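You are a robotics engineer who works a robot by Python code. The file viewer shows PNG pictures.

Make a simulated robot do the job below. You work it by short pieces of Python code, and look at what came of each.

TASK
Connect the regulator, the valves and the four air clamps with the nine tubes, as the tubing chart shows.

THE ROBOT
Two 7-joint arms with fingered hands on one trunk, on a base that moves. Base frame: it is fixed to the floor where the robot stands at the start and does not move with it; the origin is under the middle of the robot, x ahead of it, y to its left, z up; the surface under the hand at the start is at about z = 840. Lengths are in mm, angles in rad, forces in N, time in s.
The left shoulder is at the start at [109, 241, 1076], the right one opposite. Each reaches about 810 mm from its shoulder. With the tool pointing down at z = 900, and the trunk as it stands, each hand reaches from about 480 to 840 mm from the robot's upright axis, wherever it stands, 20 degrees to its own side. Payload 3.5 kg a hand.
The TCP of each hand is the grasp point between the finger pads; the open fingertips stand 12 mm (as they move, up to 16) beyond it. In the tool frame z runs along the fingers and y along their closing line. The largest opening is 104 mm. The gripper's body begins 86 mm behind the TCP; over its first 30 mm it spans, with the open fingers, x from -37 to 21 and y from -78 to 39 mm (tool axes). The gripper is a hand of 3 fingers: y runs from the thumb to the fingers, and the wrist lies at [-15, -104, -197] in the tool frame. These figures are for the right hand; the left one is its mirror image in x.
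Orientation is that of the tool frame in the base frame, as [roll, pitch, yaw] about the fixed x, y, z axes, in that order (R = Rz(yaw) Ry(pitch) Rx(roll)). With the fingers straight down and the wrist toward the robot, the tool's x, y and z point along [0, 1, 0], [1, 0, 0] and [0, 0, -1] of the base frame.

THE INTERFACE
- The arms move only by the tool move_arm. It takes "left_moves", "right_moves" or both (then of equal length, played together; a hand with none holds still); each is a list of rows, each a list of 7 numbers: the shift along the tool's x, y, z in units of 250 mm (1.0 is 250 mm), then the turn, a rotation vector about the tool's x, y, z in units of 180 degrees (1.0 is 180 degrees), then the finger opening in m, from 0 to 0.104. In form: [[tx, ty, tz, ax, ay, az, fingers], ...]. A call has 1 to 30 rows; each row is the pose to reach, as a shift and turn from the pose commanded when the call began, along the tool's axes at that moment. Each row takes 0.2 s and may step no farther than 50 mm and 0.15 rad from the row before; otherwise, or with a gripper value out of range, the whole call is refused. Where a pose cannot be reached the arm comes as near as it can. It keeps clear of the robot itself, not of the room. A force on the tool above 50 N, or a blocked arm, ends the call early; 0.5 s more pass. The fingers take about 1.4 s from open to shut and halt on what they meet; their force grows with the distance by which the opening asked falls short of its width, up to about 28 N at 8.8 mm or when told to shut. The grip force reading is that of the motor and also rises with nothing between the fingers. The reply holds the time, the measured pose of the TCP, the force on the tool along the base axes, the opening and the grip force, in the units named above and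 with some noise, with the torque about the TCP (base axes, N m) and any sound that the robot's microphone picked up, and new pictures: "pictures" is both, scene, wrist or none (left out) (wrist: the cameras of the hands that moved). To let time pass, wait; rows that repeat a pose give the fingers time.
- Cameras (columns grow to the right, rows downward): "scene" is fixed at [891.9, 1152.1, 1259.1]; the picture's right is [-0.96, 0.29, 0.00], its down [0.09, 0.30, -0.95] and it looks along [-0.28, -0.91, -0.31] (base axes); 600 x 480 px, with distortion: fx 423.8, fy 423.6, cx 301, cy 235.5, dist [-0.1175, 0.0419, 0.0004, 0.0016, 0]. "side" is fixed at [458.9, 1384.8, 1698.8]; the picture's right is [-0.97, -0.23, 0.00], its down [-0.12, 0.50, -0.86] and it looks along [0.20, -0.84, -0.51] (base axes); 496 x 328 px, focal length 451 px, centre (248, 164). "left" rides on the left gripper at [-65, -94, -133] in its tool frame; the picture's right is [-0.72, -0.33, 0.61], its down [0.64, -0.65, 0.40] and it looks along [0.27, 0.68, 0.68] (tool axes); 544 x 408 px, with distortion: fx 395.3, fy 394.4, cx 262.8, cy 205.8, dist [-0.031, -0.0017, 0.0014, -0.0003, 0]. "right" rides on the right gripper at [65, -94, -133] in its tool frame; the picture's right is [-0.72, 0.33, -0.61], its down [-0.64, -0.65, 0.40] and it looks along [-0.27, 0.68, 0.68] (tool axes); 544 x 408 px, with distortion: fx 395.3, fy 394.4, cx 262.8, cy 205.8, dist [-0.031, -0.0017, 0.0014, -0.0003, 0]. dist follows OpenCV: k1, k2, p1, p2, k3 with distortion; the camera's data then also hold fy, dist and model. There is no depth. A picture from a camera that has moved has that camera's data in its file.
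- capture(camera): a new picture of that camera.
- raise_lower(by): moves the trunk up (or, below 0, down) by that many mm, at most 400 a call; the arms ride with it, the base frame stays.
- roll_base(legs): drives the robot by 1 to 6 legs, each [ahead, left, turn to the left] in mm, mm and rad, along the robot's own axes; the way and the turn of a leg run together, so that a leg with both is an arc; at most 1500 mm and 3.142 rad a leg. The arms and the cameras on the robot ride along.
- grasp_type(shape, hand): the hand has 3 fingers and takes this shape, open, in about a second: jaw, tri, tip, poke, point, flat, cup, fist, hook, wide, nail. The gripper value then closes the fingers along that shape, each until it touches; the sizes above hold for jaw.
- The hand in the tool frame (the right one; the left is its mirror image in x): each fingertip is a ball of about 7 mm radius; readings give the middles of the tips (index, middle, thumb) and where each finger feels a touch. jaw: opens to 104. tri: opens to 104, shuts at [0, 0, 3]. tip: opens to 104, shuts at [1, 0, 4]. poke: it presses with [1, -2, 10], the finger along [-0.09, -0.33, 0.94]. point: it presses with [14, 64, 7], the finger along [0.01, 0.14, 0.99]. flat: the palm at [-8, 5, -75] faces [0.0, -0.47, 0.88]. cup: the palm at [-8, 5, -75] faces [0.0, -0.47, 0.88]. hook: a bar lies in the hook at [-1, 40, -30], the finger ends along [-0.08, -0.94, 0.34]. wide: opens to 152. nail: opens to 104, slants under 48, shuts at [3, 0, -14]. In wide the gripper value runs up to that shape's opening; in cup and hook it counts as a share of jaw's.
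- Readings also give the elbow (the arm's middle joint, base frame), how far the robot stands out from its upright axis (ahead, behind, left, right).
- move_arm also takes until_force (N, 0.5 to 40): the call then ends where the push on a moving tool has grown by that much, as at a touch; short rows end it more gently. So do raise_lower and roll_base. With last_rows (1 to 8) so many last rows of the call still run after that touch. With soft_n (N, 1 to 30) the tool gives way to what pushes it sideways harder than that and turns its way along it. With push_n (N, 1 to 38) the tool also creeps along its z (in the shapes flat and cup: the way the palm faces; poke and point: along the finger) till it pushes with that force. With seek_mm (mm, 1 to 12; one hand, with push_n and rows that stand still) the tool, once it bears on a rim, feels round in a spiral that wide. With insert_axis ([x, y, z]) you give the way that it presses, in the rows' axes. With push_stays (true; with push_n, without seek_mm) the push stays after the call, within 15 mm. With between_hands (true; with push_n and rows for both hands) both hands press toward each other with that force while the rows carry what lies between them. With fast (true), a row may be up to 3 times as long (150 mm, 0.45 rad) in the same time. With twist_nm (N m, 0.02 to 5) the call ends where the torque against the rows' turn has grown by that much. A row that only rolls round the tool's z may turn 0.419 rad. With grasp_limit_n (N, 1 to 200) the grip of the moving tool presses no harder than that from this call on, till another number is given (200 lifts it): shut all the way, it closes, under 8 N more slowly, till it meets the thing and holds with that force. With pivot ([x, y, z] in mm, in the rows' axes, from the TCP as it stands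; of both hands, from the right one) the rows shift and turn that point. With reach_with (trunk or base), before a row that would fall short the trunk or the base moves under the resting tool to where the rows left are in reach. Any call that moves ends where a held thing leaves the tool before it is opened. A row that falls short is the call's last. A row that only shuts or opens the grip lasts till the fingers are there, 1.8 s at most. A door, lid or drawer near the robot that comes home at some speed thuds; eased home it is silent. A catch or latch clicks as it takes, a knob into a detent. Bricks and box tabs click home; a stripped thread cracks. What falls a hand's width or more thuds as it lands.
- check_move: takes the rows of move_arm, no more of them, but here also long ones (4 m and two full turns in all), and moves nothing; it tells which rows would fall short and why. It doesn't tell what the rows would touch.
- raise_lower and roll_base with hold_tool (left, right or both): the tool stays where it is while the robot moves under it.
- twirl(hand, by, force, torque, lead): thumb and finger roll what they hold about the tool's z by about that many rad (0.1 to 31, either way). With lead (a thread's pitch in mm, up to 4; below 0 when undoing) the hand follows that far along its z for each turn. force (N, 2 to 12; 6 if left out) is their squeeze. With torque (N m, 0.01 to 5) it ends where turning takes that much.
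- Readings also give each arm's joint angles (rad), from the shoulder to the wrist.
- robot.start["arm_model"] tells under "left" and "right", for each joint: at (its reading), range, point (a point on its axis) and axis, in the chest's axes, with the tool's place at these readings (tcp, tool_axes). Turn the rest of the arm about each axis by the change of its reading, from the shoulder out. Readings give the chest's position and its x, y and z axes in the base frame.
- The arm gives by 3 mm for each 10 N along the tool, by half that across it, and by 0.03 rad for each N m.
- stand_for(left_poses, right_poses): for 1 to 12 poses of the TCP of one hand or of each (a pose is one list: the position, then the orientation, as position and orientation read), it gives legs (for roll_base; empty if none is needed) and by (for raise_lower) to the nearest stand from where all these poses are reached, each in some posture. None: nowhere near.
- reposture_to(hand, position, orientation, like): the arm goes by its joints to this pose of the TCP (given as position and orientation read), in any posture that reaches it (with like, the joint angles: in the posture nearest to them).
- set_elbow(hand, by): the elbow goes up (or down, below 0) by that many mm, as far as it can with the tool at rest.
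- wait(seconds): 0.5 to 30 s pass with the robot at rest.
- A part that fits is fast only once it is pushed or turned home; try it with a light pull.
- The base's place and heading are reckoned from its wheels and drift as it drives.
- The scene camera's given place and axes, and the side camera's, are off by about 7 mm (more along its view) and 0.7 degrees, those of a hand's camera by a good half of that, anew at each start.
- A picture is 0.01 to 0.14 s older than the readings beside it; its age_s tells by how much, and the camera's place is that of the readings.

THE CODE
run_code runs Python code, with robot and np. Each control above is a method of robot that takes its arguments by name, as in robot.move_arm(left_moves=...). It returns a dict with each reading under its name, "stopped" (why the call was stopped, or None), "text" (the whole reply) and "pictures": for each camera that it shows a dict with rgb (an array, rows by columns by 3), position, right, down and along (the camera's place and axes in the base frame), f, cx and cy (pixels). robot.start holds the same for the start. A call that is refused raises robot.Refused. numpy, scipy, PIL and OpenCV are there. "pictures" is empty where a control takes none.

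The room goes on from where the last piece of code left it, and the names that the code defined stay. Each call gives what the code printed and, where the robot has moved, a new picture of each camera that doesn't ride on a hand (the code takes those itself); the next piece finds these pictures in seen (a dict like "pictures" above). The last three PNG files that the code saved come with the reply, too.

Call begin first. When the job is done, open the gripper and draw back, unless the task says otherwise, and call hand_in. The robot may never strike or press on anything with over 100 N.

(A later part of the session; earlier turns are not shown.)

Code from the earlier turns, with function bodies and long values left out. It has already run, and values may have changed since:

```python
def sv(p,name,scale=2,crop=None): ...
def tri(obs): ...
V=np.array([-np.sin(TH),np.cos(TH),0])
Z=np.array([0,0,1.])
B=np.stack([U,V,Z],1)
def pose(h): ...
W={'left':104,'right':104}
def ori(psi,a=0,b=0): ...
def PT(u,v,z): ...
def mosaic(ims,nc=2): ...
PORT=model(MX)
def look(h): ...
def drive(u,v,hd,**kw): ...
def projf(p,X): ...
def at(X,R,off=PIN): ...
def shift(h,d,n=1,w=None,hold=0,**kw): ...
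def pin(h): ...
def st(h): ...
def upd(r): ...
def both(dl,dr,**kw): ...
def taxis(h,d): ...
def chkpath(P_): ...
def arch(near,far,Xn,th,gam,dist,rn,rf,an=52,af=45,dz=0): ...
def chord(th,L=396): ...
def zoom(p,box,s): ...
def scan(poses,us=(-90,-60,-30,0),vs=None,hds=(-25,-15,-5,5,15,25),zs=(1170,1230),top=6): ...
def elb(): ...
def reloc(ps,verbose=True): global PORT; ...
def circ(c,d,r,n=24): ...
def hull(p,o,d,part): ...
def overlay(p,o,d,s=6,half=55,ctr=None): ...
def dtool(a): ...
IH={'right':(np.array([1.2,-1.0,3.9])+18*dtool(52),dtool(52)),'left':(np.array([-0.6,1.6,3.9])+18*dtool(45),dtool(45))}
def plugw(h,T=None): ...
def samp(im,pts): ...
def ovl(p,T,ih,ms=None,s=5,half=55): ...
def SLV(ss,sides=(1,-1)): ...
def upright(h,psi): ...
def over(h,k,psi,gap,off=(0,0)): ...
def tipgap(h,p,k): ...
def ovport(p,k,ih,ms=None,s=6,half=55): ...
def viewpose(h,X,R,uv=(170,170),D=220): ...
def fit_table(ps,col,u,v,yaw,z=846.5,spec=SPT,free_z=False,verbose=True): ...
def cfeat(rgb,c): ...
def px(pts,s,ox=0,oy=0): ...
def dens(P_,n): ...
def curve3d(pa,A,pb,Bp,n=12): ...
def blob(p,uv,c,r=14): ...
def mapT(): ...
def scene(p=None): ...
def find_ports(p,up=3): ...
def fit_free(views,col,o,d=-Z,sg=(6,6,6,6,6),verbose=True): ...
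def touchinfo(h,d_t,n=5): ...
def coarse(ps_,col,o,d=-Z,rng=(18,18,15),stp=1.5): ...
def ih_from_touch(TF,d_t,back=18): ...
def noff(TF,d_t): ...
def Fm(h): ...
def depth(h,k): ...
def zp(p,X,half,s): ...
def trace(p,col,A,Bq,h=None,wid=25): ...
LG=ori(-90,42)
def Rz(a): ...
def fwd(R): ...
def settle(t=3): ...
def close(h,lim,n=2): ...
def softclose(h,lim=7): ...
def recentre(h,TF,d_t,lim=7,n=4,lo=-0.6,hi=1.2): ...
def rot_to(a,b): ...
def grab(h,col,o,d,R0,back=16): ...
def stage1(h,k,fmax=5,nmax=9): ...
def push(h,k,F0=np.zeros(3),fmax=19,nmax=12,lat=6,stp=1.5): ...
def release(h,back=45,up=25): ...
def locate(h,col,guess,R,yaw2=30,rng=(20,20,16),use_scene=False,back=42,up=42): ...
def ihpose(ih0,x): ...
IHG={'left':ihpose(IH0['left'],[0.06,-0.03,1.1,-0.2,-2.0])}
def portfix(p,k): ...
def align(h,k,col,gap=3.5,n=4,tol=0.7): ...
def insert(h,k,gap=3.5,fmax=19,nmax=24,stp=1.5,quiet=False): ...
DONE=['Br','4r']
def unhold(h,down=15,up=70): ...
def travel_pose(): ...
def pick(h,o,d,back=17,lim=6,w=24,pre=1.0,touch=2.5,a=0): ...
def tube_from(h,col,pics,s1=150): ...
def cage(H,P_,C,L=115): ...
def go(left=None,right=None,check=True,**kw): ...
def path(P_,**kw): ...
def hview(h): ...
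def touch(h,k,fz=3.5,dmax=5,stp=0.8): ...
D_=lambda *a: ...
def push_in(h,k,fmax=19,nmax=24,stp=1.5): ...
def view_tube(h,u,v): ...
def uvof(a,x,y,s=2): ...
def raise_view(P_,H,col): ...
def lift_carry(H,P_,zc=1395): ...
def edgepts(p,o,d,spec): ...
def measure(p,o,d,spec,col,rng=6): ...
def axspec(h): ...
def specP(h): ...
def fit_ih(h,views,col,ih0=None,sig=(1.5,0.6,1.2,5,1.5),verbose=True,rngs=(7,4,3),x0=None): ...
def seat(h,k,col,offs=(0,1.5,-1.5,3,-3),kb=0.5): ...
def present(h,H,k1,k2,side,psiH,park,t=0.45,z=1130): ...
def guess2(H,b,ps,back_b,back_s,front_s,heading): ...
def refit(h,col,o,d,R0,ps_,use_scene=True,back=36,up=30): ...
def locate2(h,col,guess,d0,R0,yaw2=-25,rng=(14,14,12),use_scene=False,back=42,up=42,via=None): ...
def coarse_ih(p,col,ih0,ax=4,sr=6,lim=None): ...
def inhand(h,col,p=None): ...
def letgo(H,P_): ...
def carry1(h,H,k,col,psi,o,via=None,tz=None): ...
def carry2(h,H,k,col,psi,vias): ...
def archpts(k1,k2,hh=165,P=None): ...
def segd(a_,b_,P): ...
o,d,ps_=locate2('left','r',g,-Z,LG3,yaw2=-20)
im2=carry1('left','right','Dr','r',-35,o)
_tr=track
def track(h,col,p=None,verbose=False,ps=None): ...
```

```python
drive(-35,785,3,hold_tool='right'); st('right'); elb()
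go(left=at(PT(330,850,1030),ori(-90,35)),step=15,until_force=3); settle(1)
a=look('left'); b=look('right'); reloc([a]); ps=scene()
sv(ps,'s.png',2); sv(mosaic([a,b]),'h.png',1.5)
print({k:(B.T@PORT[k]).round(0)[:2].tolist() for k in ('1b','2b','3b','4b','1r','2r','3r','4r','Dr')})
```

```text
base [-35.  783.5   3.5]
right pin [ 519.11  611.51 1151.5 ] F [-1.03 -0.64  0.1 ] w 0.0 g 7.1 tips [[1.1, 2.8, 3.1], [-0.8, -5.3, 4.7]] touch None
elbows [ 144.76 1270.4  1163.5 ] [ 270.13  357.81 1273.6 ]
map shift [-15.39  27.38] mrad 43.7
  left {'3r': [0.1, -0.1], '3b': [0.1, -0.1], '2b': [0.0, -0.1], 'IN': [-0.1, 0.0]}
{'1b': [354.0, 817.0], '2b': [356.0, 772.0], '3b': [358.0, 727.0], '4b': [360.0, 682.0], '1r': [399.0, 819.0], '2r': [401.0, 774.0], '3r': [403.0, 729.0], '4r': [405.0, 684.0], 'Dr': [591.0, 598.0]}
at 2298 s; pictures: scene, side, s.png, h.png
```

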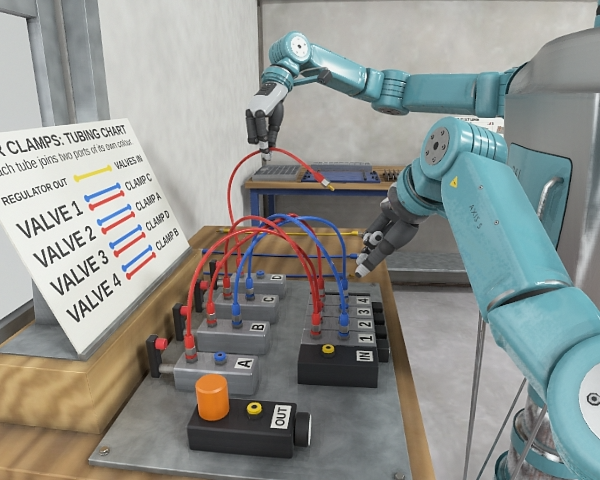

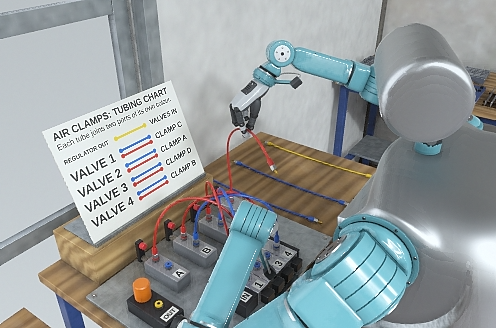

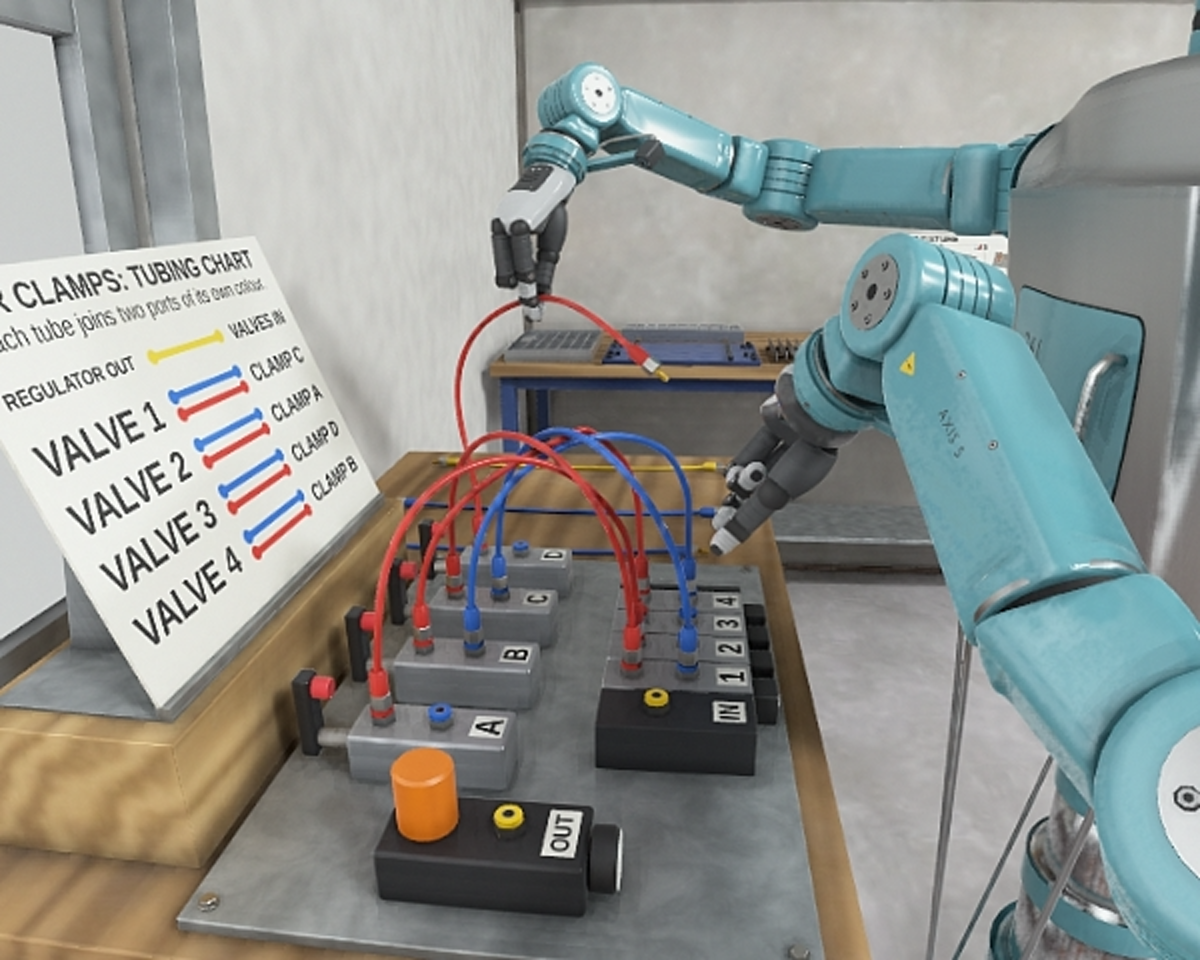

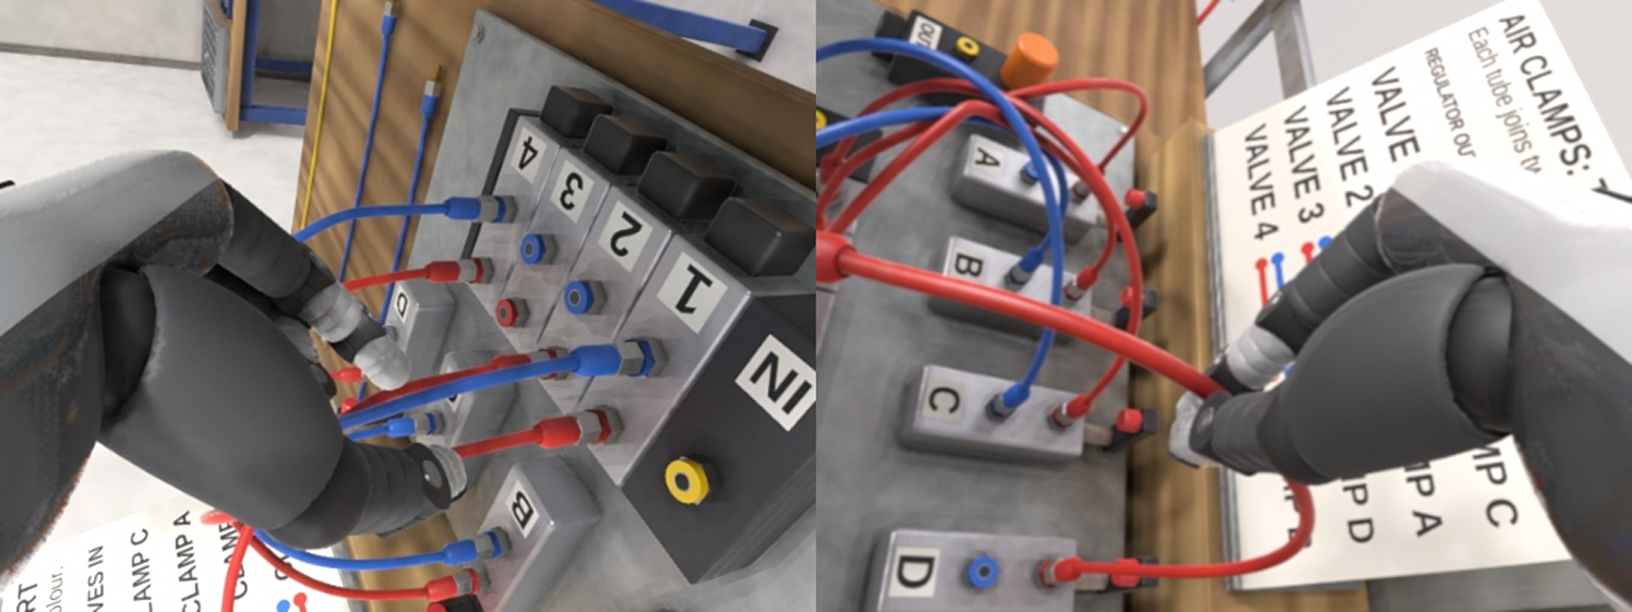

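```python
W['left']=30
go(left=at(PT(330,810,1130),ori(-92,22)),step=15,until_force=3)
go(right=at(PT(492,634,1152),ori(62,-14)),step=6,astep=0.04,until_force=2.5); st('right'); settle(3)
a=look('left'); b=look('right'); ps=scene()
sv(ps,'s.png',2); sv(mosaic([a,b]),'h.png',1.5)
```

```text
right pin [ 490.98  636.12 1151.5 ] F [ 0.23  0.75 -0.2 ] w 0.0 g 6.7 tips [[1.1, 2.8, 3.1], [-0.8, -5.3, 4.7]] touch None
at 2309 s; pictures: scene, side, s.png, h.png
```

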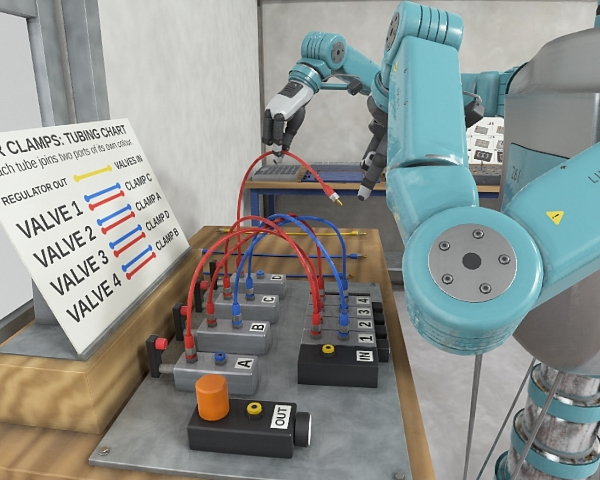

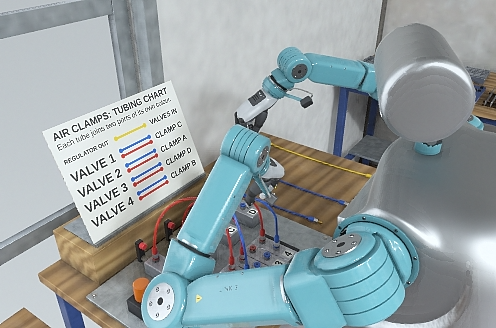

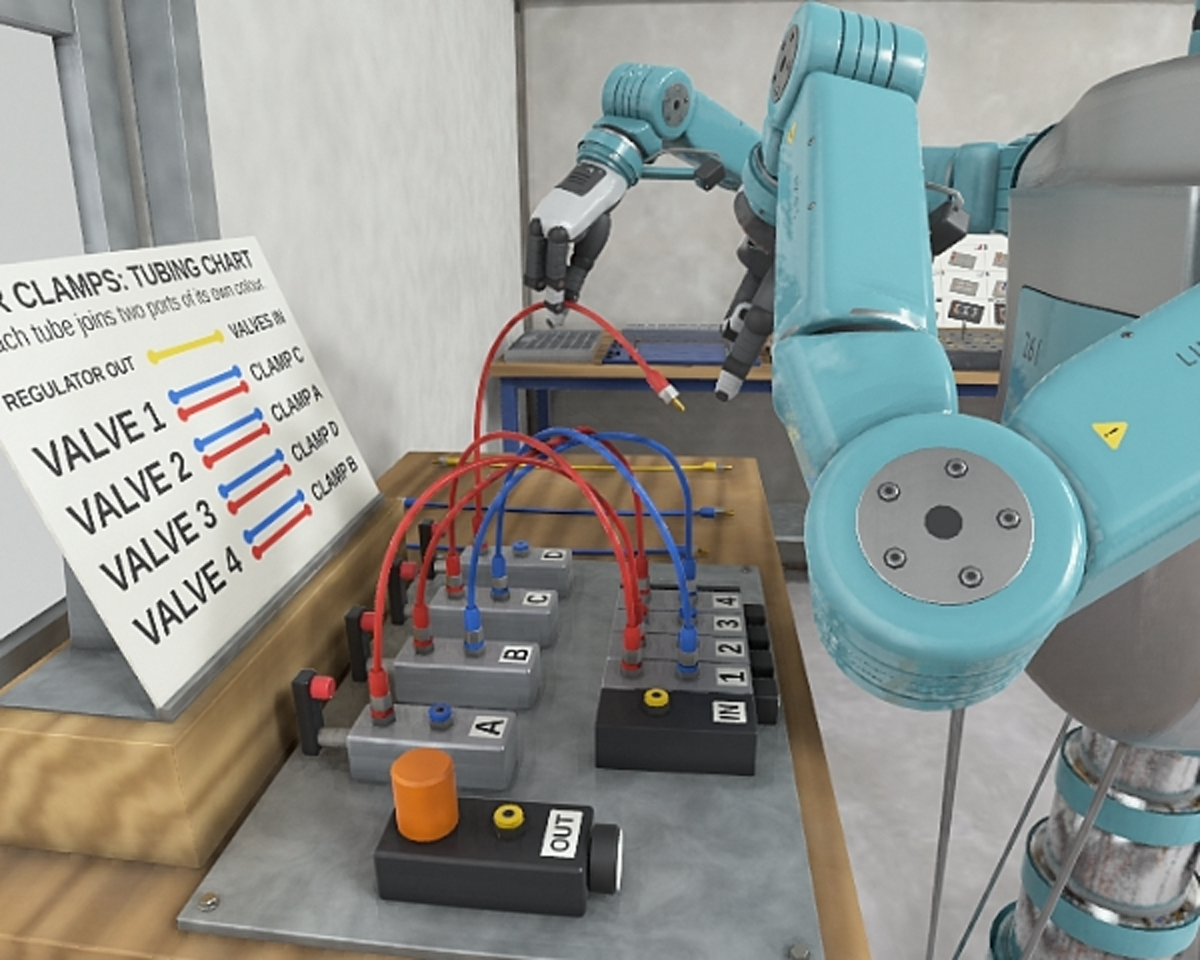

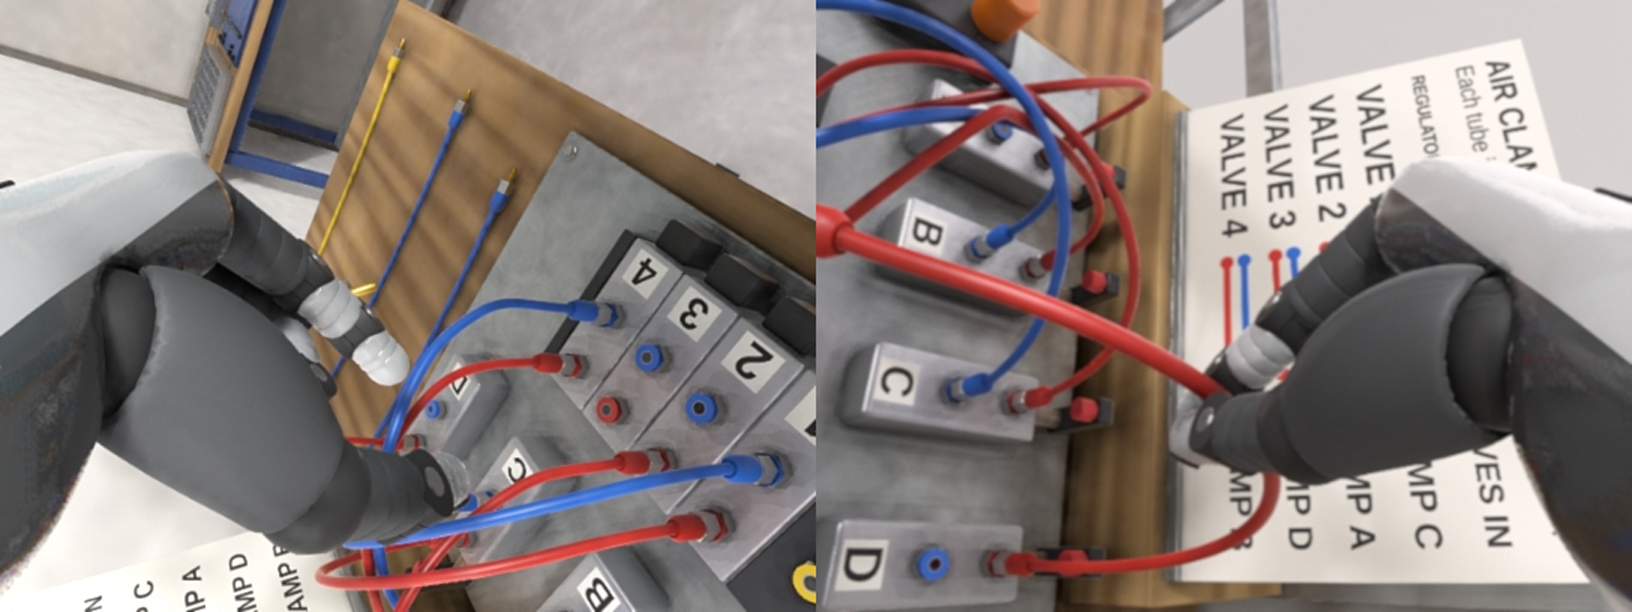

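```python
g,d0=guess2('right',b,ps,(846,236),(650,372),(673,398),-22)
g2,e=tri([(a,px([(374,288)],1.5)[0]),(ps,px([(684,409)],2)[0])]); print('tip',B.T@g2,e, B.T@(g+14*d0))
o,d,ps_=locate2('left','r',g,d0,LG,yaw2=20,use_scene=True); elb(); sv(mosaic(ps_),'h.png',1.5)
```

```text
back [ 399.67  672.15 1108.18] [0.24426831110082056, 0.24426831110101868] front [ 377.87  680.96 1086.87] len 31.733099944351444 d [-0.69  0.28 -0.67]
tip [ 367.74  685.81 1078.45] [0.1787790174930296, 0.17877901749274897] [ 368.25  684.85 1077.47]
left off by 3.9 0.004
coarse [ 377.87  680.96 1086.87] score 13.0
plug [ 377.73  680.29 1088.37] dir [-0.69  0.22 -0.69] pts [33, 33, 10] rms 0.59 sd [0.09 0.08 0.27 0.57 0.27]
elbows [ 290.58  964.09 1330.8 ] [ 253.49  343.12 1280.6 ]
at 2325 s; pictures: scene, side, o.png, h.png
```

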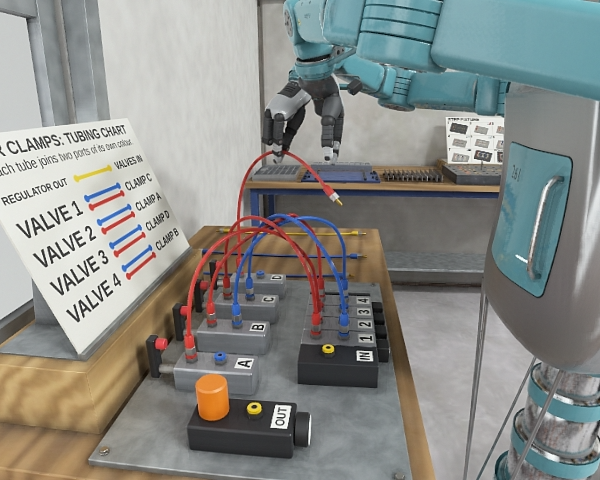

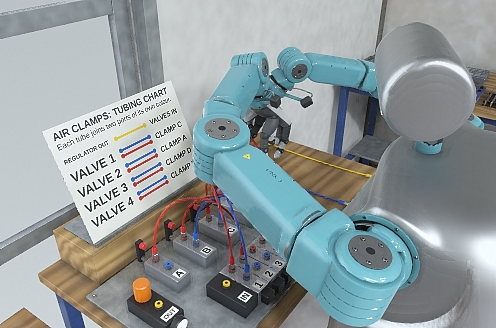

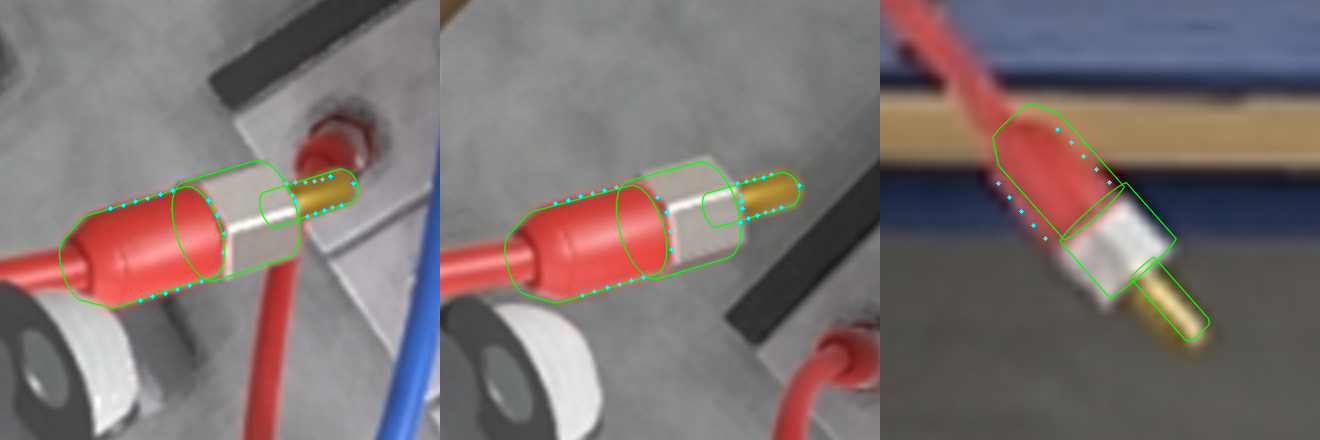

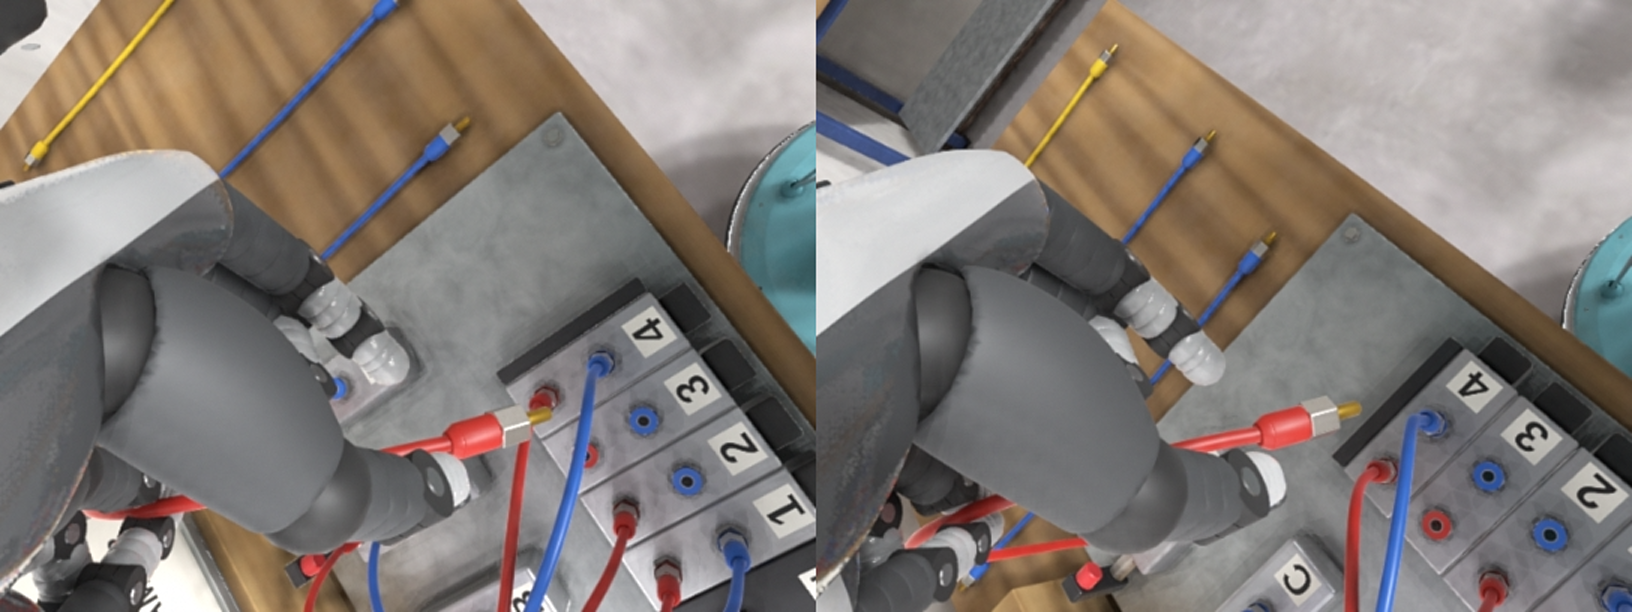

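```python
TOP=list(ps_)+[a]
im=grab('left','r',o,d,LG); st('left'); elb()
sv(im,'g.png',1.5)
```

```text
touch [[0.8, 7.2, 5.3], [1.0, -5.2, 3.8]] tips [[-1.2, 11.6, 4.1], [-0.1, -11.1, 2.4]] | n of touch [-1.78 -0.98] n of tips [0.44 0.81] gap 22.7 g 7.2
 offset -2.27
touch [[-1.0, 6.0, 3.6], [0.6, -6.8, 4.0]] tips [[-1.1, 10.3, 4.4], [0.1, -12.1, 3.4]] | n of touch [ 0.7 -0.8] n of tips [ 0.21 -0.01] gap 22.4 g 7.1
 offset -0.14
 in hand score 24.6 [ 0.16 -0.66  1.48] yaw -0.6 d [-0.67 -0.01  0.74]
left pin [ 390.54  676.54 1099.98] F [0.05 0.13 0.9 ] w 7.4 g 10.3 tips [[-0.8, 9.7, 4.5], [-0.6, -12.0, 3.3]] touch [[-0.4, 5.8, 3.9], None, [0.2, -6.9, 3.7]]
elbows [ 297.39  986.06 1296.3 ] [ 254.26  343.34 1278.6 ]
at 2349 s; pictures: scene, side, g.png
```

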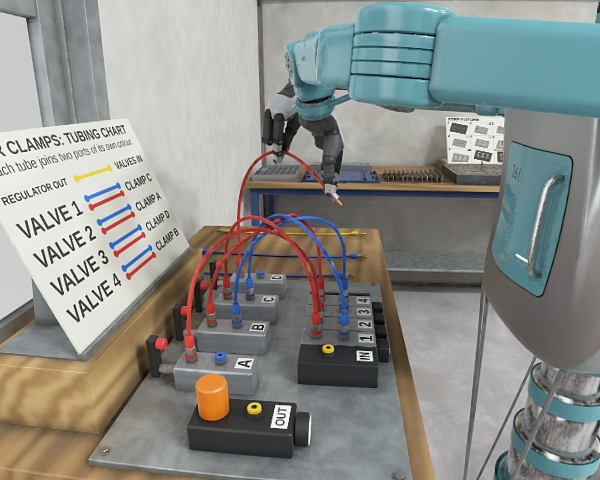

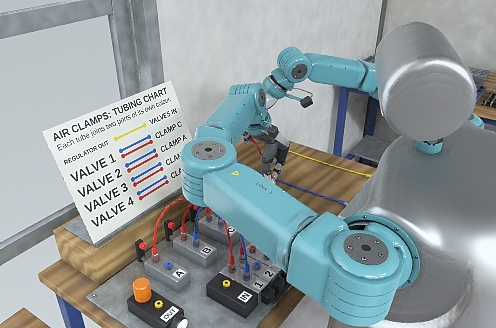

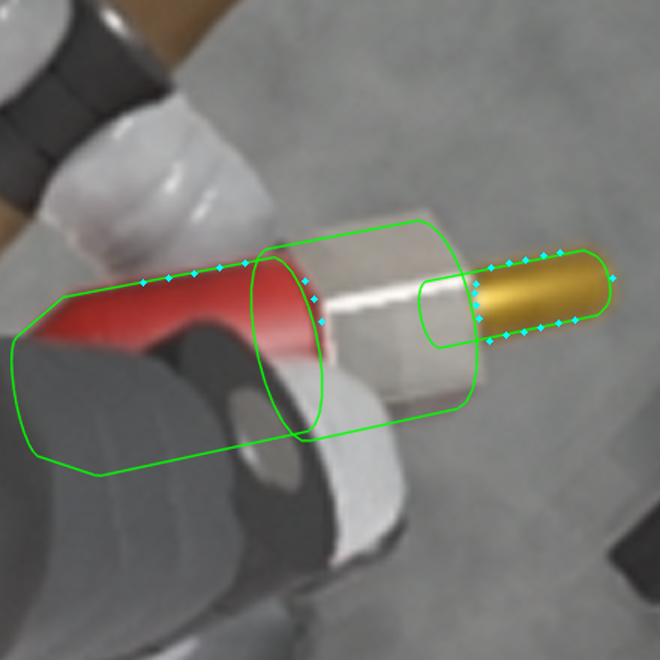

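```python
unhold('right',down=6,up=80)
go(right=at(PT(490,540,1240),ori(90,0)),step=15,until_force=3)
p,m=track('left','r'); print('piv',p['piv'],p['npts'])
go(left=over('left','3r',-95,165,(-25,8)),step=8,astep=0.05,until_force=3)
p,m=track('left','r'); print('piv',p['piv'],p['npts']); st('left'); elb()
TLp=pose('left'); HV=[]
for X,R in ((PT(450,580,1170),ori(110,0)),(PT(470,690,1290),ori(140,10))):
    try:
        go(right=at(X,R),step=15,until_force=3); settle(1); HV.append(look('right'))
    except RuntimeError as e_: print(e_)
ps=scene()
sv(mosaic(HV),'h.png',1.5); sv(zoom(ps,(280,130,480,330),5),'s.png',1)
```

```text
right pin [ 492.61  635.82 1147.5 ] F [-0.76  1.31  0.4 ] w 41.9 g 0.1 tips [[0.8, 26.5, 3.8], [-0.1, -27.1, 3.2]] touch None
piv -0.5 [26]
piv -8.0 [21]
left pin [ 375.07  736.76 1097.51] F [ 0.22 -0.02 -0.2 ] w 7.3 g 9.8 tips [[-0.8, 9.7, 4.5], [-0.8, -12.4, 2.8]] touch [[0.2, 5.9, 5.1], None, [0.9, -7.2, 4.6]]
elbows [ 285.15 1130.58 1287.1 ] [ 269.11  362.91 1306.4 ]
right off by 3.3 0.008
right hand would fall short: row 1 (row 1: joint 5, 6 at its end (1 is at the shoulder); short by 40.0 mm and 0.122 rad; no clear posture reaches the last pose from here; it does with the base 100.0 mm ahead and 0.0 to the left; it does with the tool turned by [0.244, -0.471, 0.0] rad about the base axes; with reach_with the robot looks for a place from which the rows are in reach)
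at 2370 s; pictures: scene, side, h.png, s.png
```

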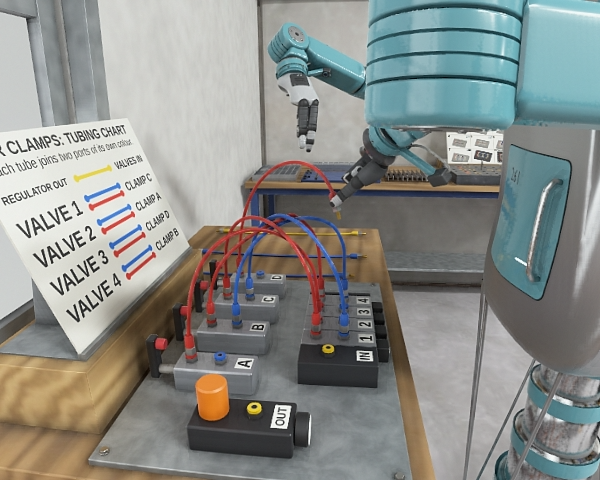

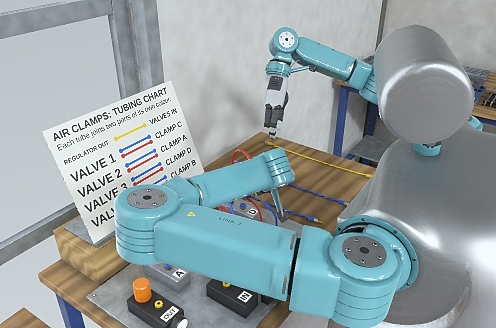

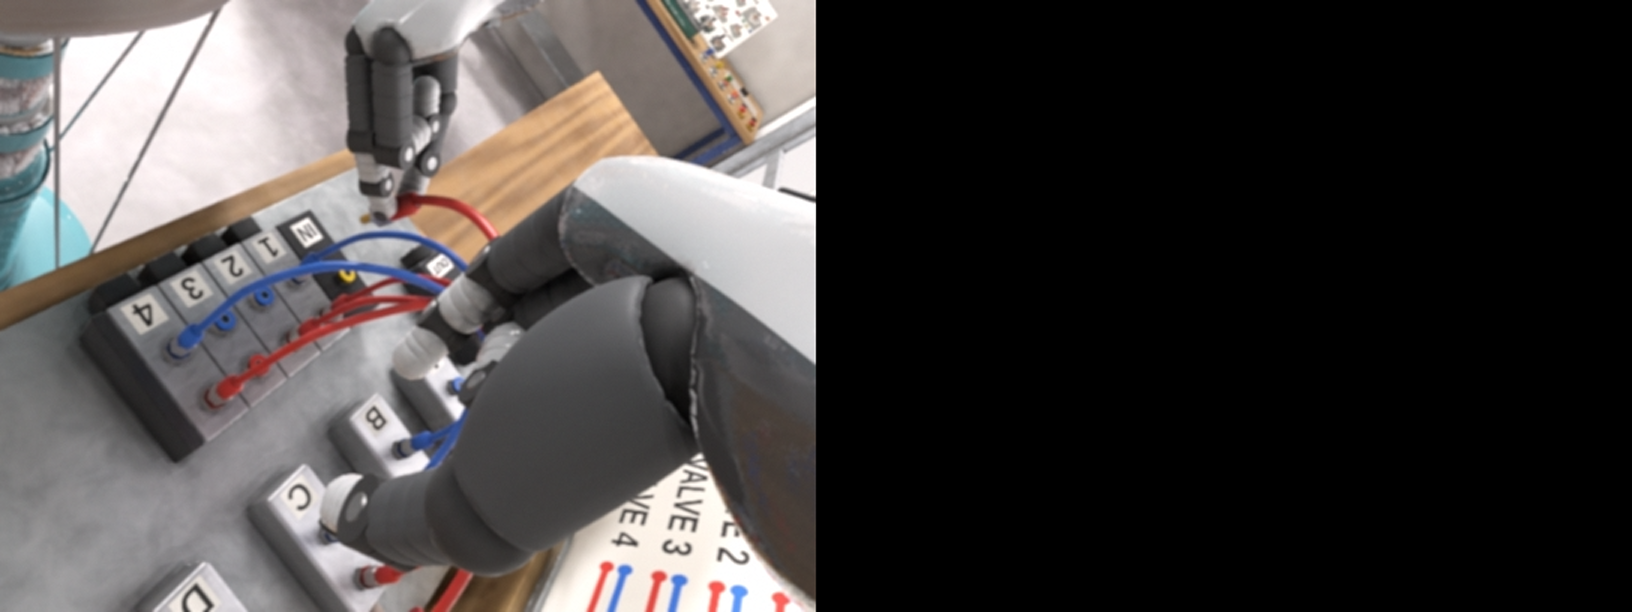

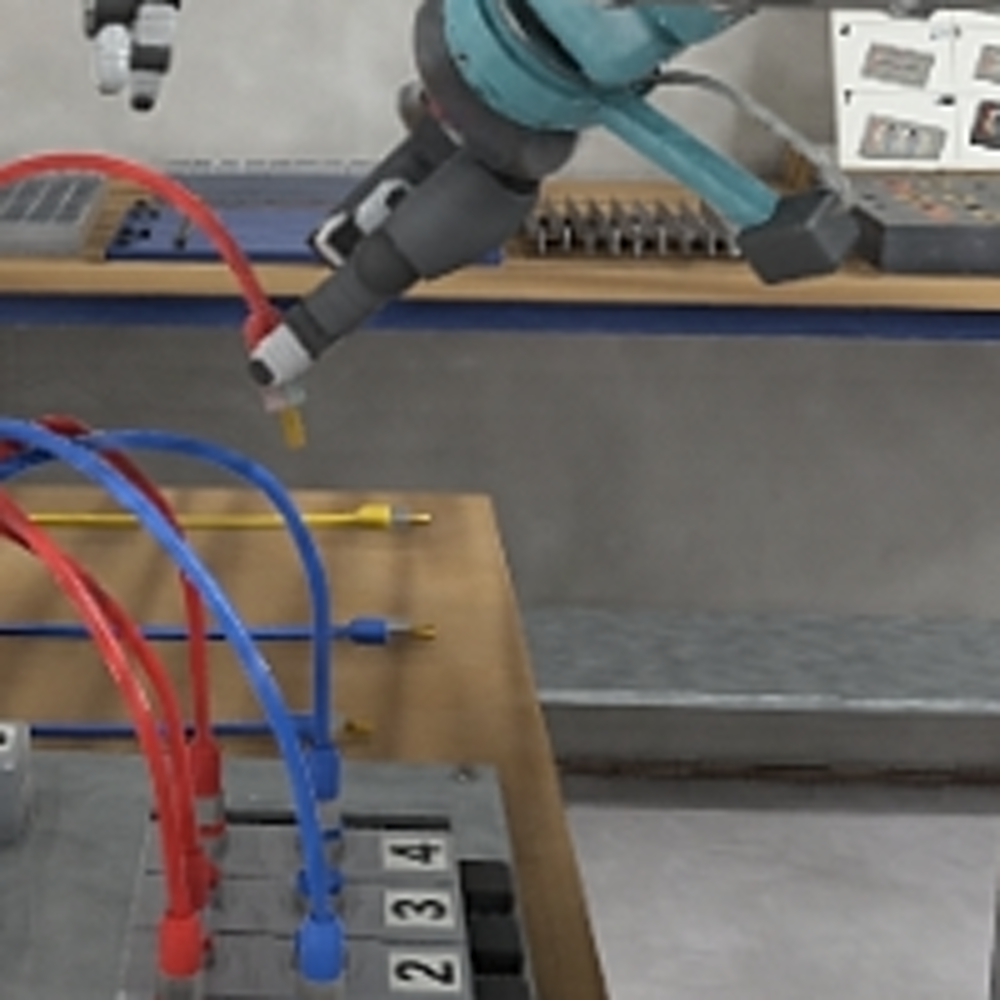

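```python
for X,R in ((PT(440,640,1260),ori(115,0)),(PT(400,600,1130),ori(105,-20)),(PT(470,640,1200),ori(135,0))):
    try:
        go(right=at(X,R),step=15,until_force=3); settle(1); HV.append(look('right'))
    except RuntimeError as e_: print(e_)
print(np.linalg.norm(pose('left')[0]-TLp[0]))
ims=[]
for p_ in HV:
    c=projf(p_,TLp[0]+TLp[1]@np.array([0,0,-45.]))[0]; x0,y0=int(np.clip(c[0]-100,0,344)),int(np.clip(c[1]-100,0,208)); p_['box']=(x0,y0)
    ims.append(zoom(p_,(x0,y0,x0+200,y0+200),4)); print(x0,y0,(TLp[1].T@(p_['position']-TLp[0])).round())
sv(mosaic(ims),'h.png',1)
```

```text
right off by 3.3 0.008
STOPPED: stopped in row 4 (left hand): the held thing left the tool; the commanded pose is now the measured one
right off by 64.4 0.376
0.7874007874013024
169 0 [ 186.  268. -100.]
79 71 [ 246.  207. -169.]
216 0 [  69.  264. -116.]
187 5 [ 144.  246. -103.]
at 2388 s; pictures: scene, side, h.png
```

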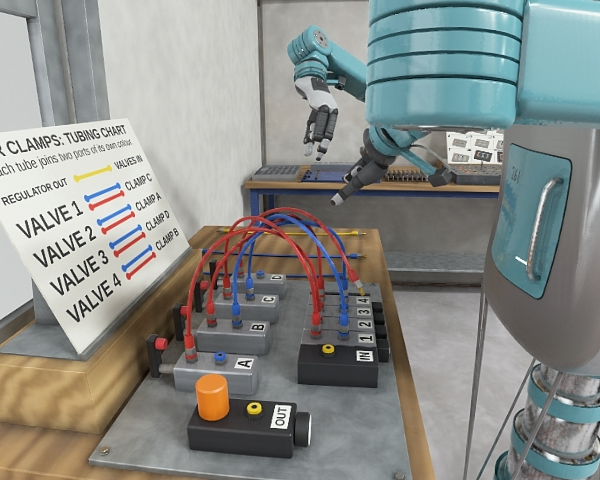

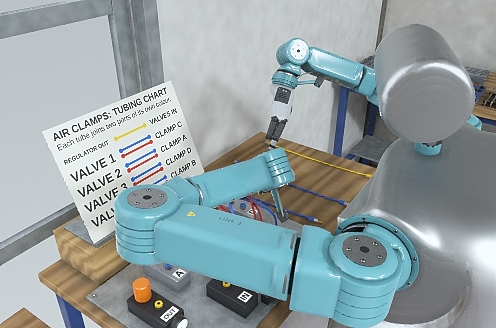

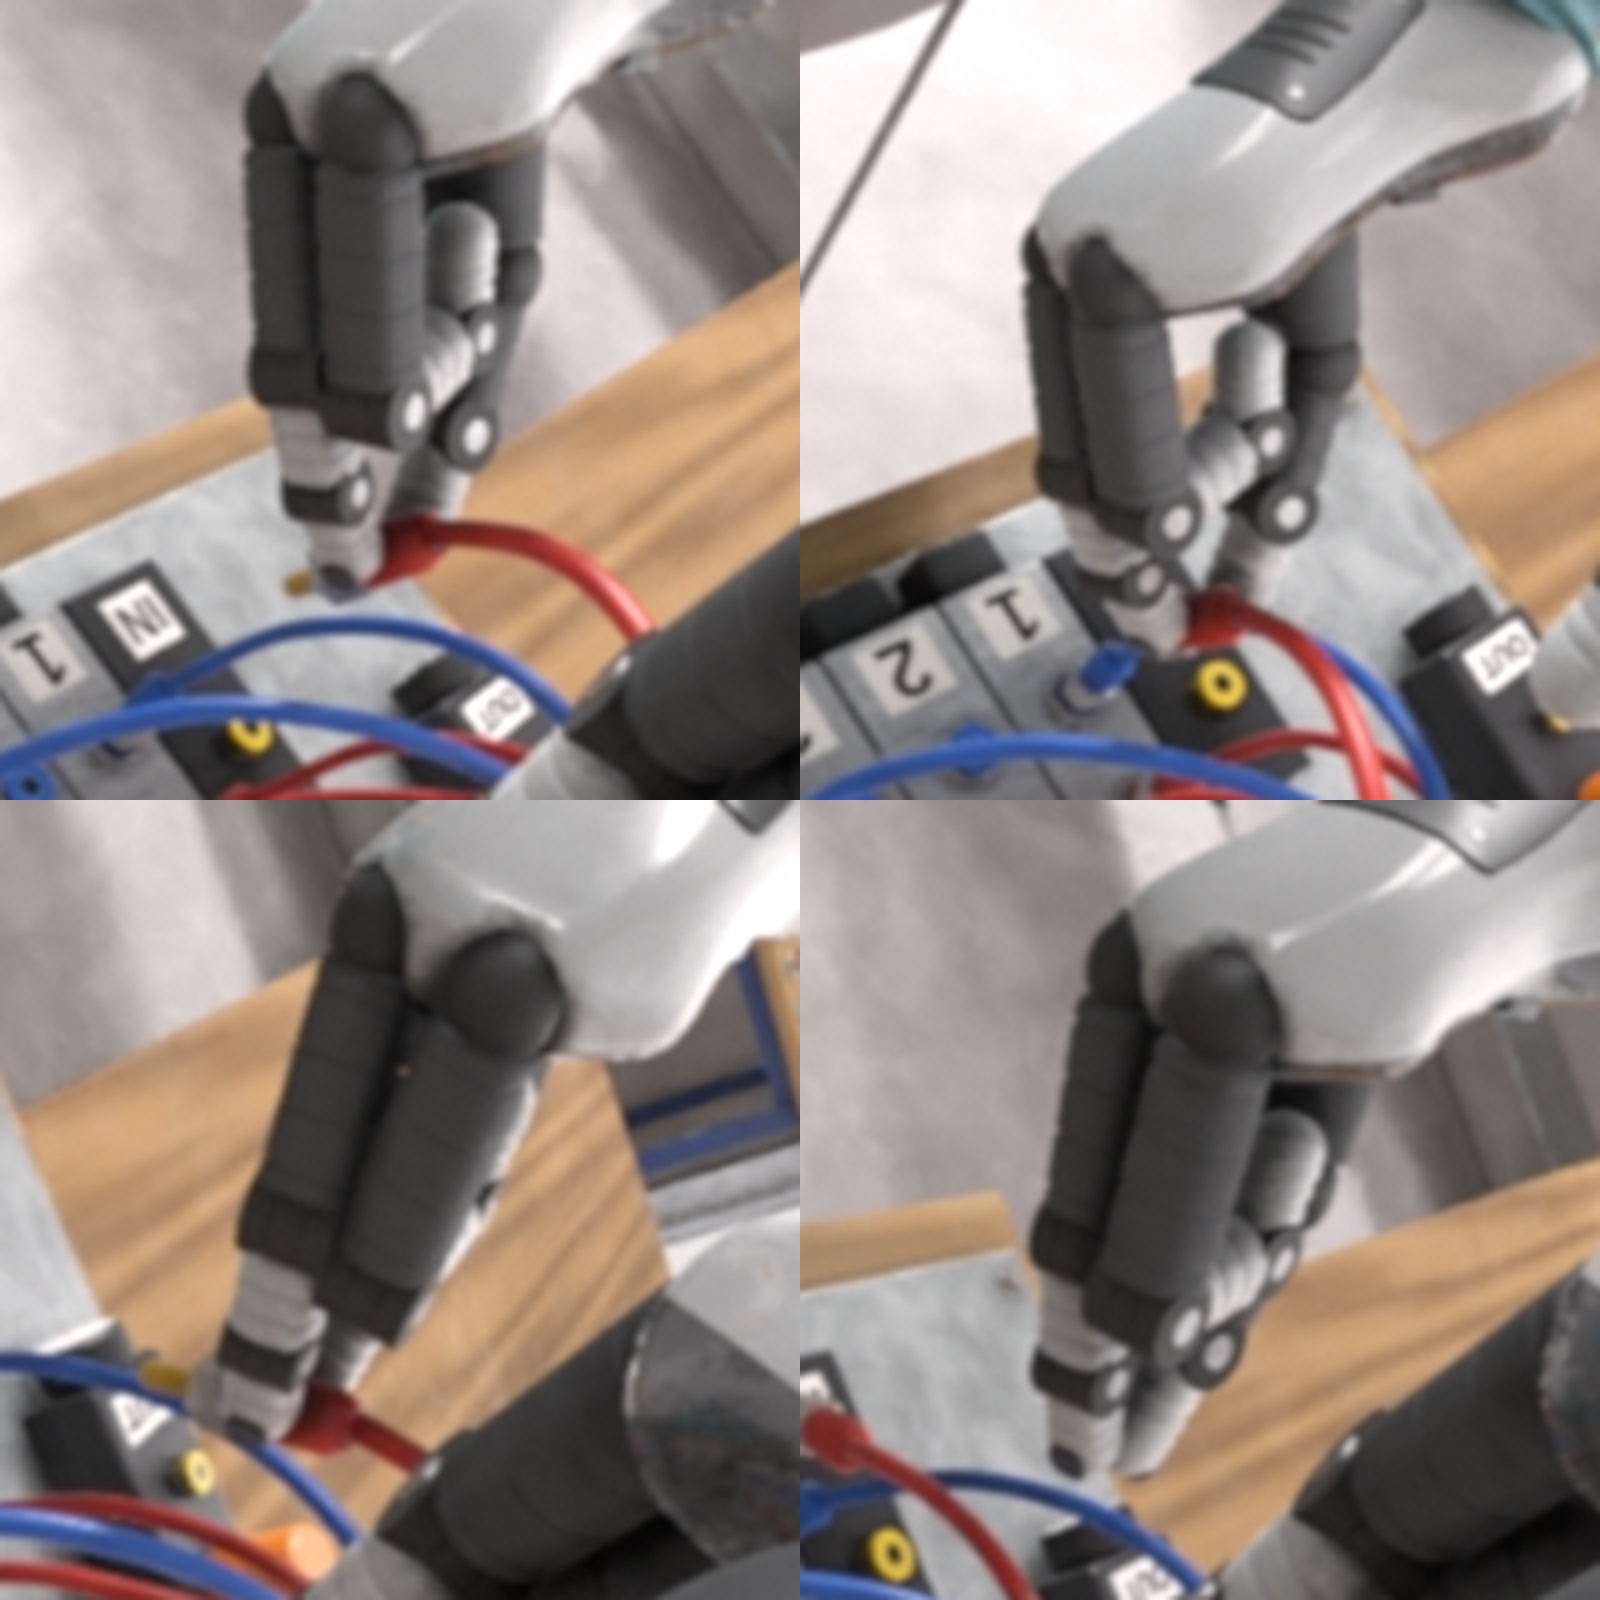

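```python
st('right'); st('left')
X=B@pin('right'); go(right=at(X+Z*70-V*30,pose('right')[1]),step=10,until_force=3)
shift('left',[0,0,0],w=30,hold=2); settle(4)
a=look('left'); b=look('right'); ps=scene()
sv(mosaic([a,b]),'h.png',1.5); sv(zoom(ps,(180,180,400,380),5),'s.png',1)
```

```text
right pin [ 428.36  616.78 1157.79] F [ 1.03 -0.66 -0.1 ] w 41.9 g 0.1 tips [[0.8, 26.5, 3.8], [-0.1, -27.1, 3.2]] touch None
left pin [ 374.62  737.32 1097.81] F [ 0.76 -0.01  0.1 ] w 0.3 g 9.9 tips [[-1.8, 5.4, 3.4], [0.0, -4.7, 3.3]] touch None
at 2399 s; pictures: scene, side, h.png, s.png
```

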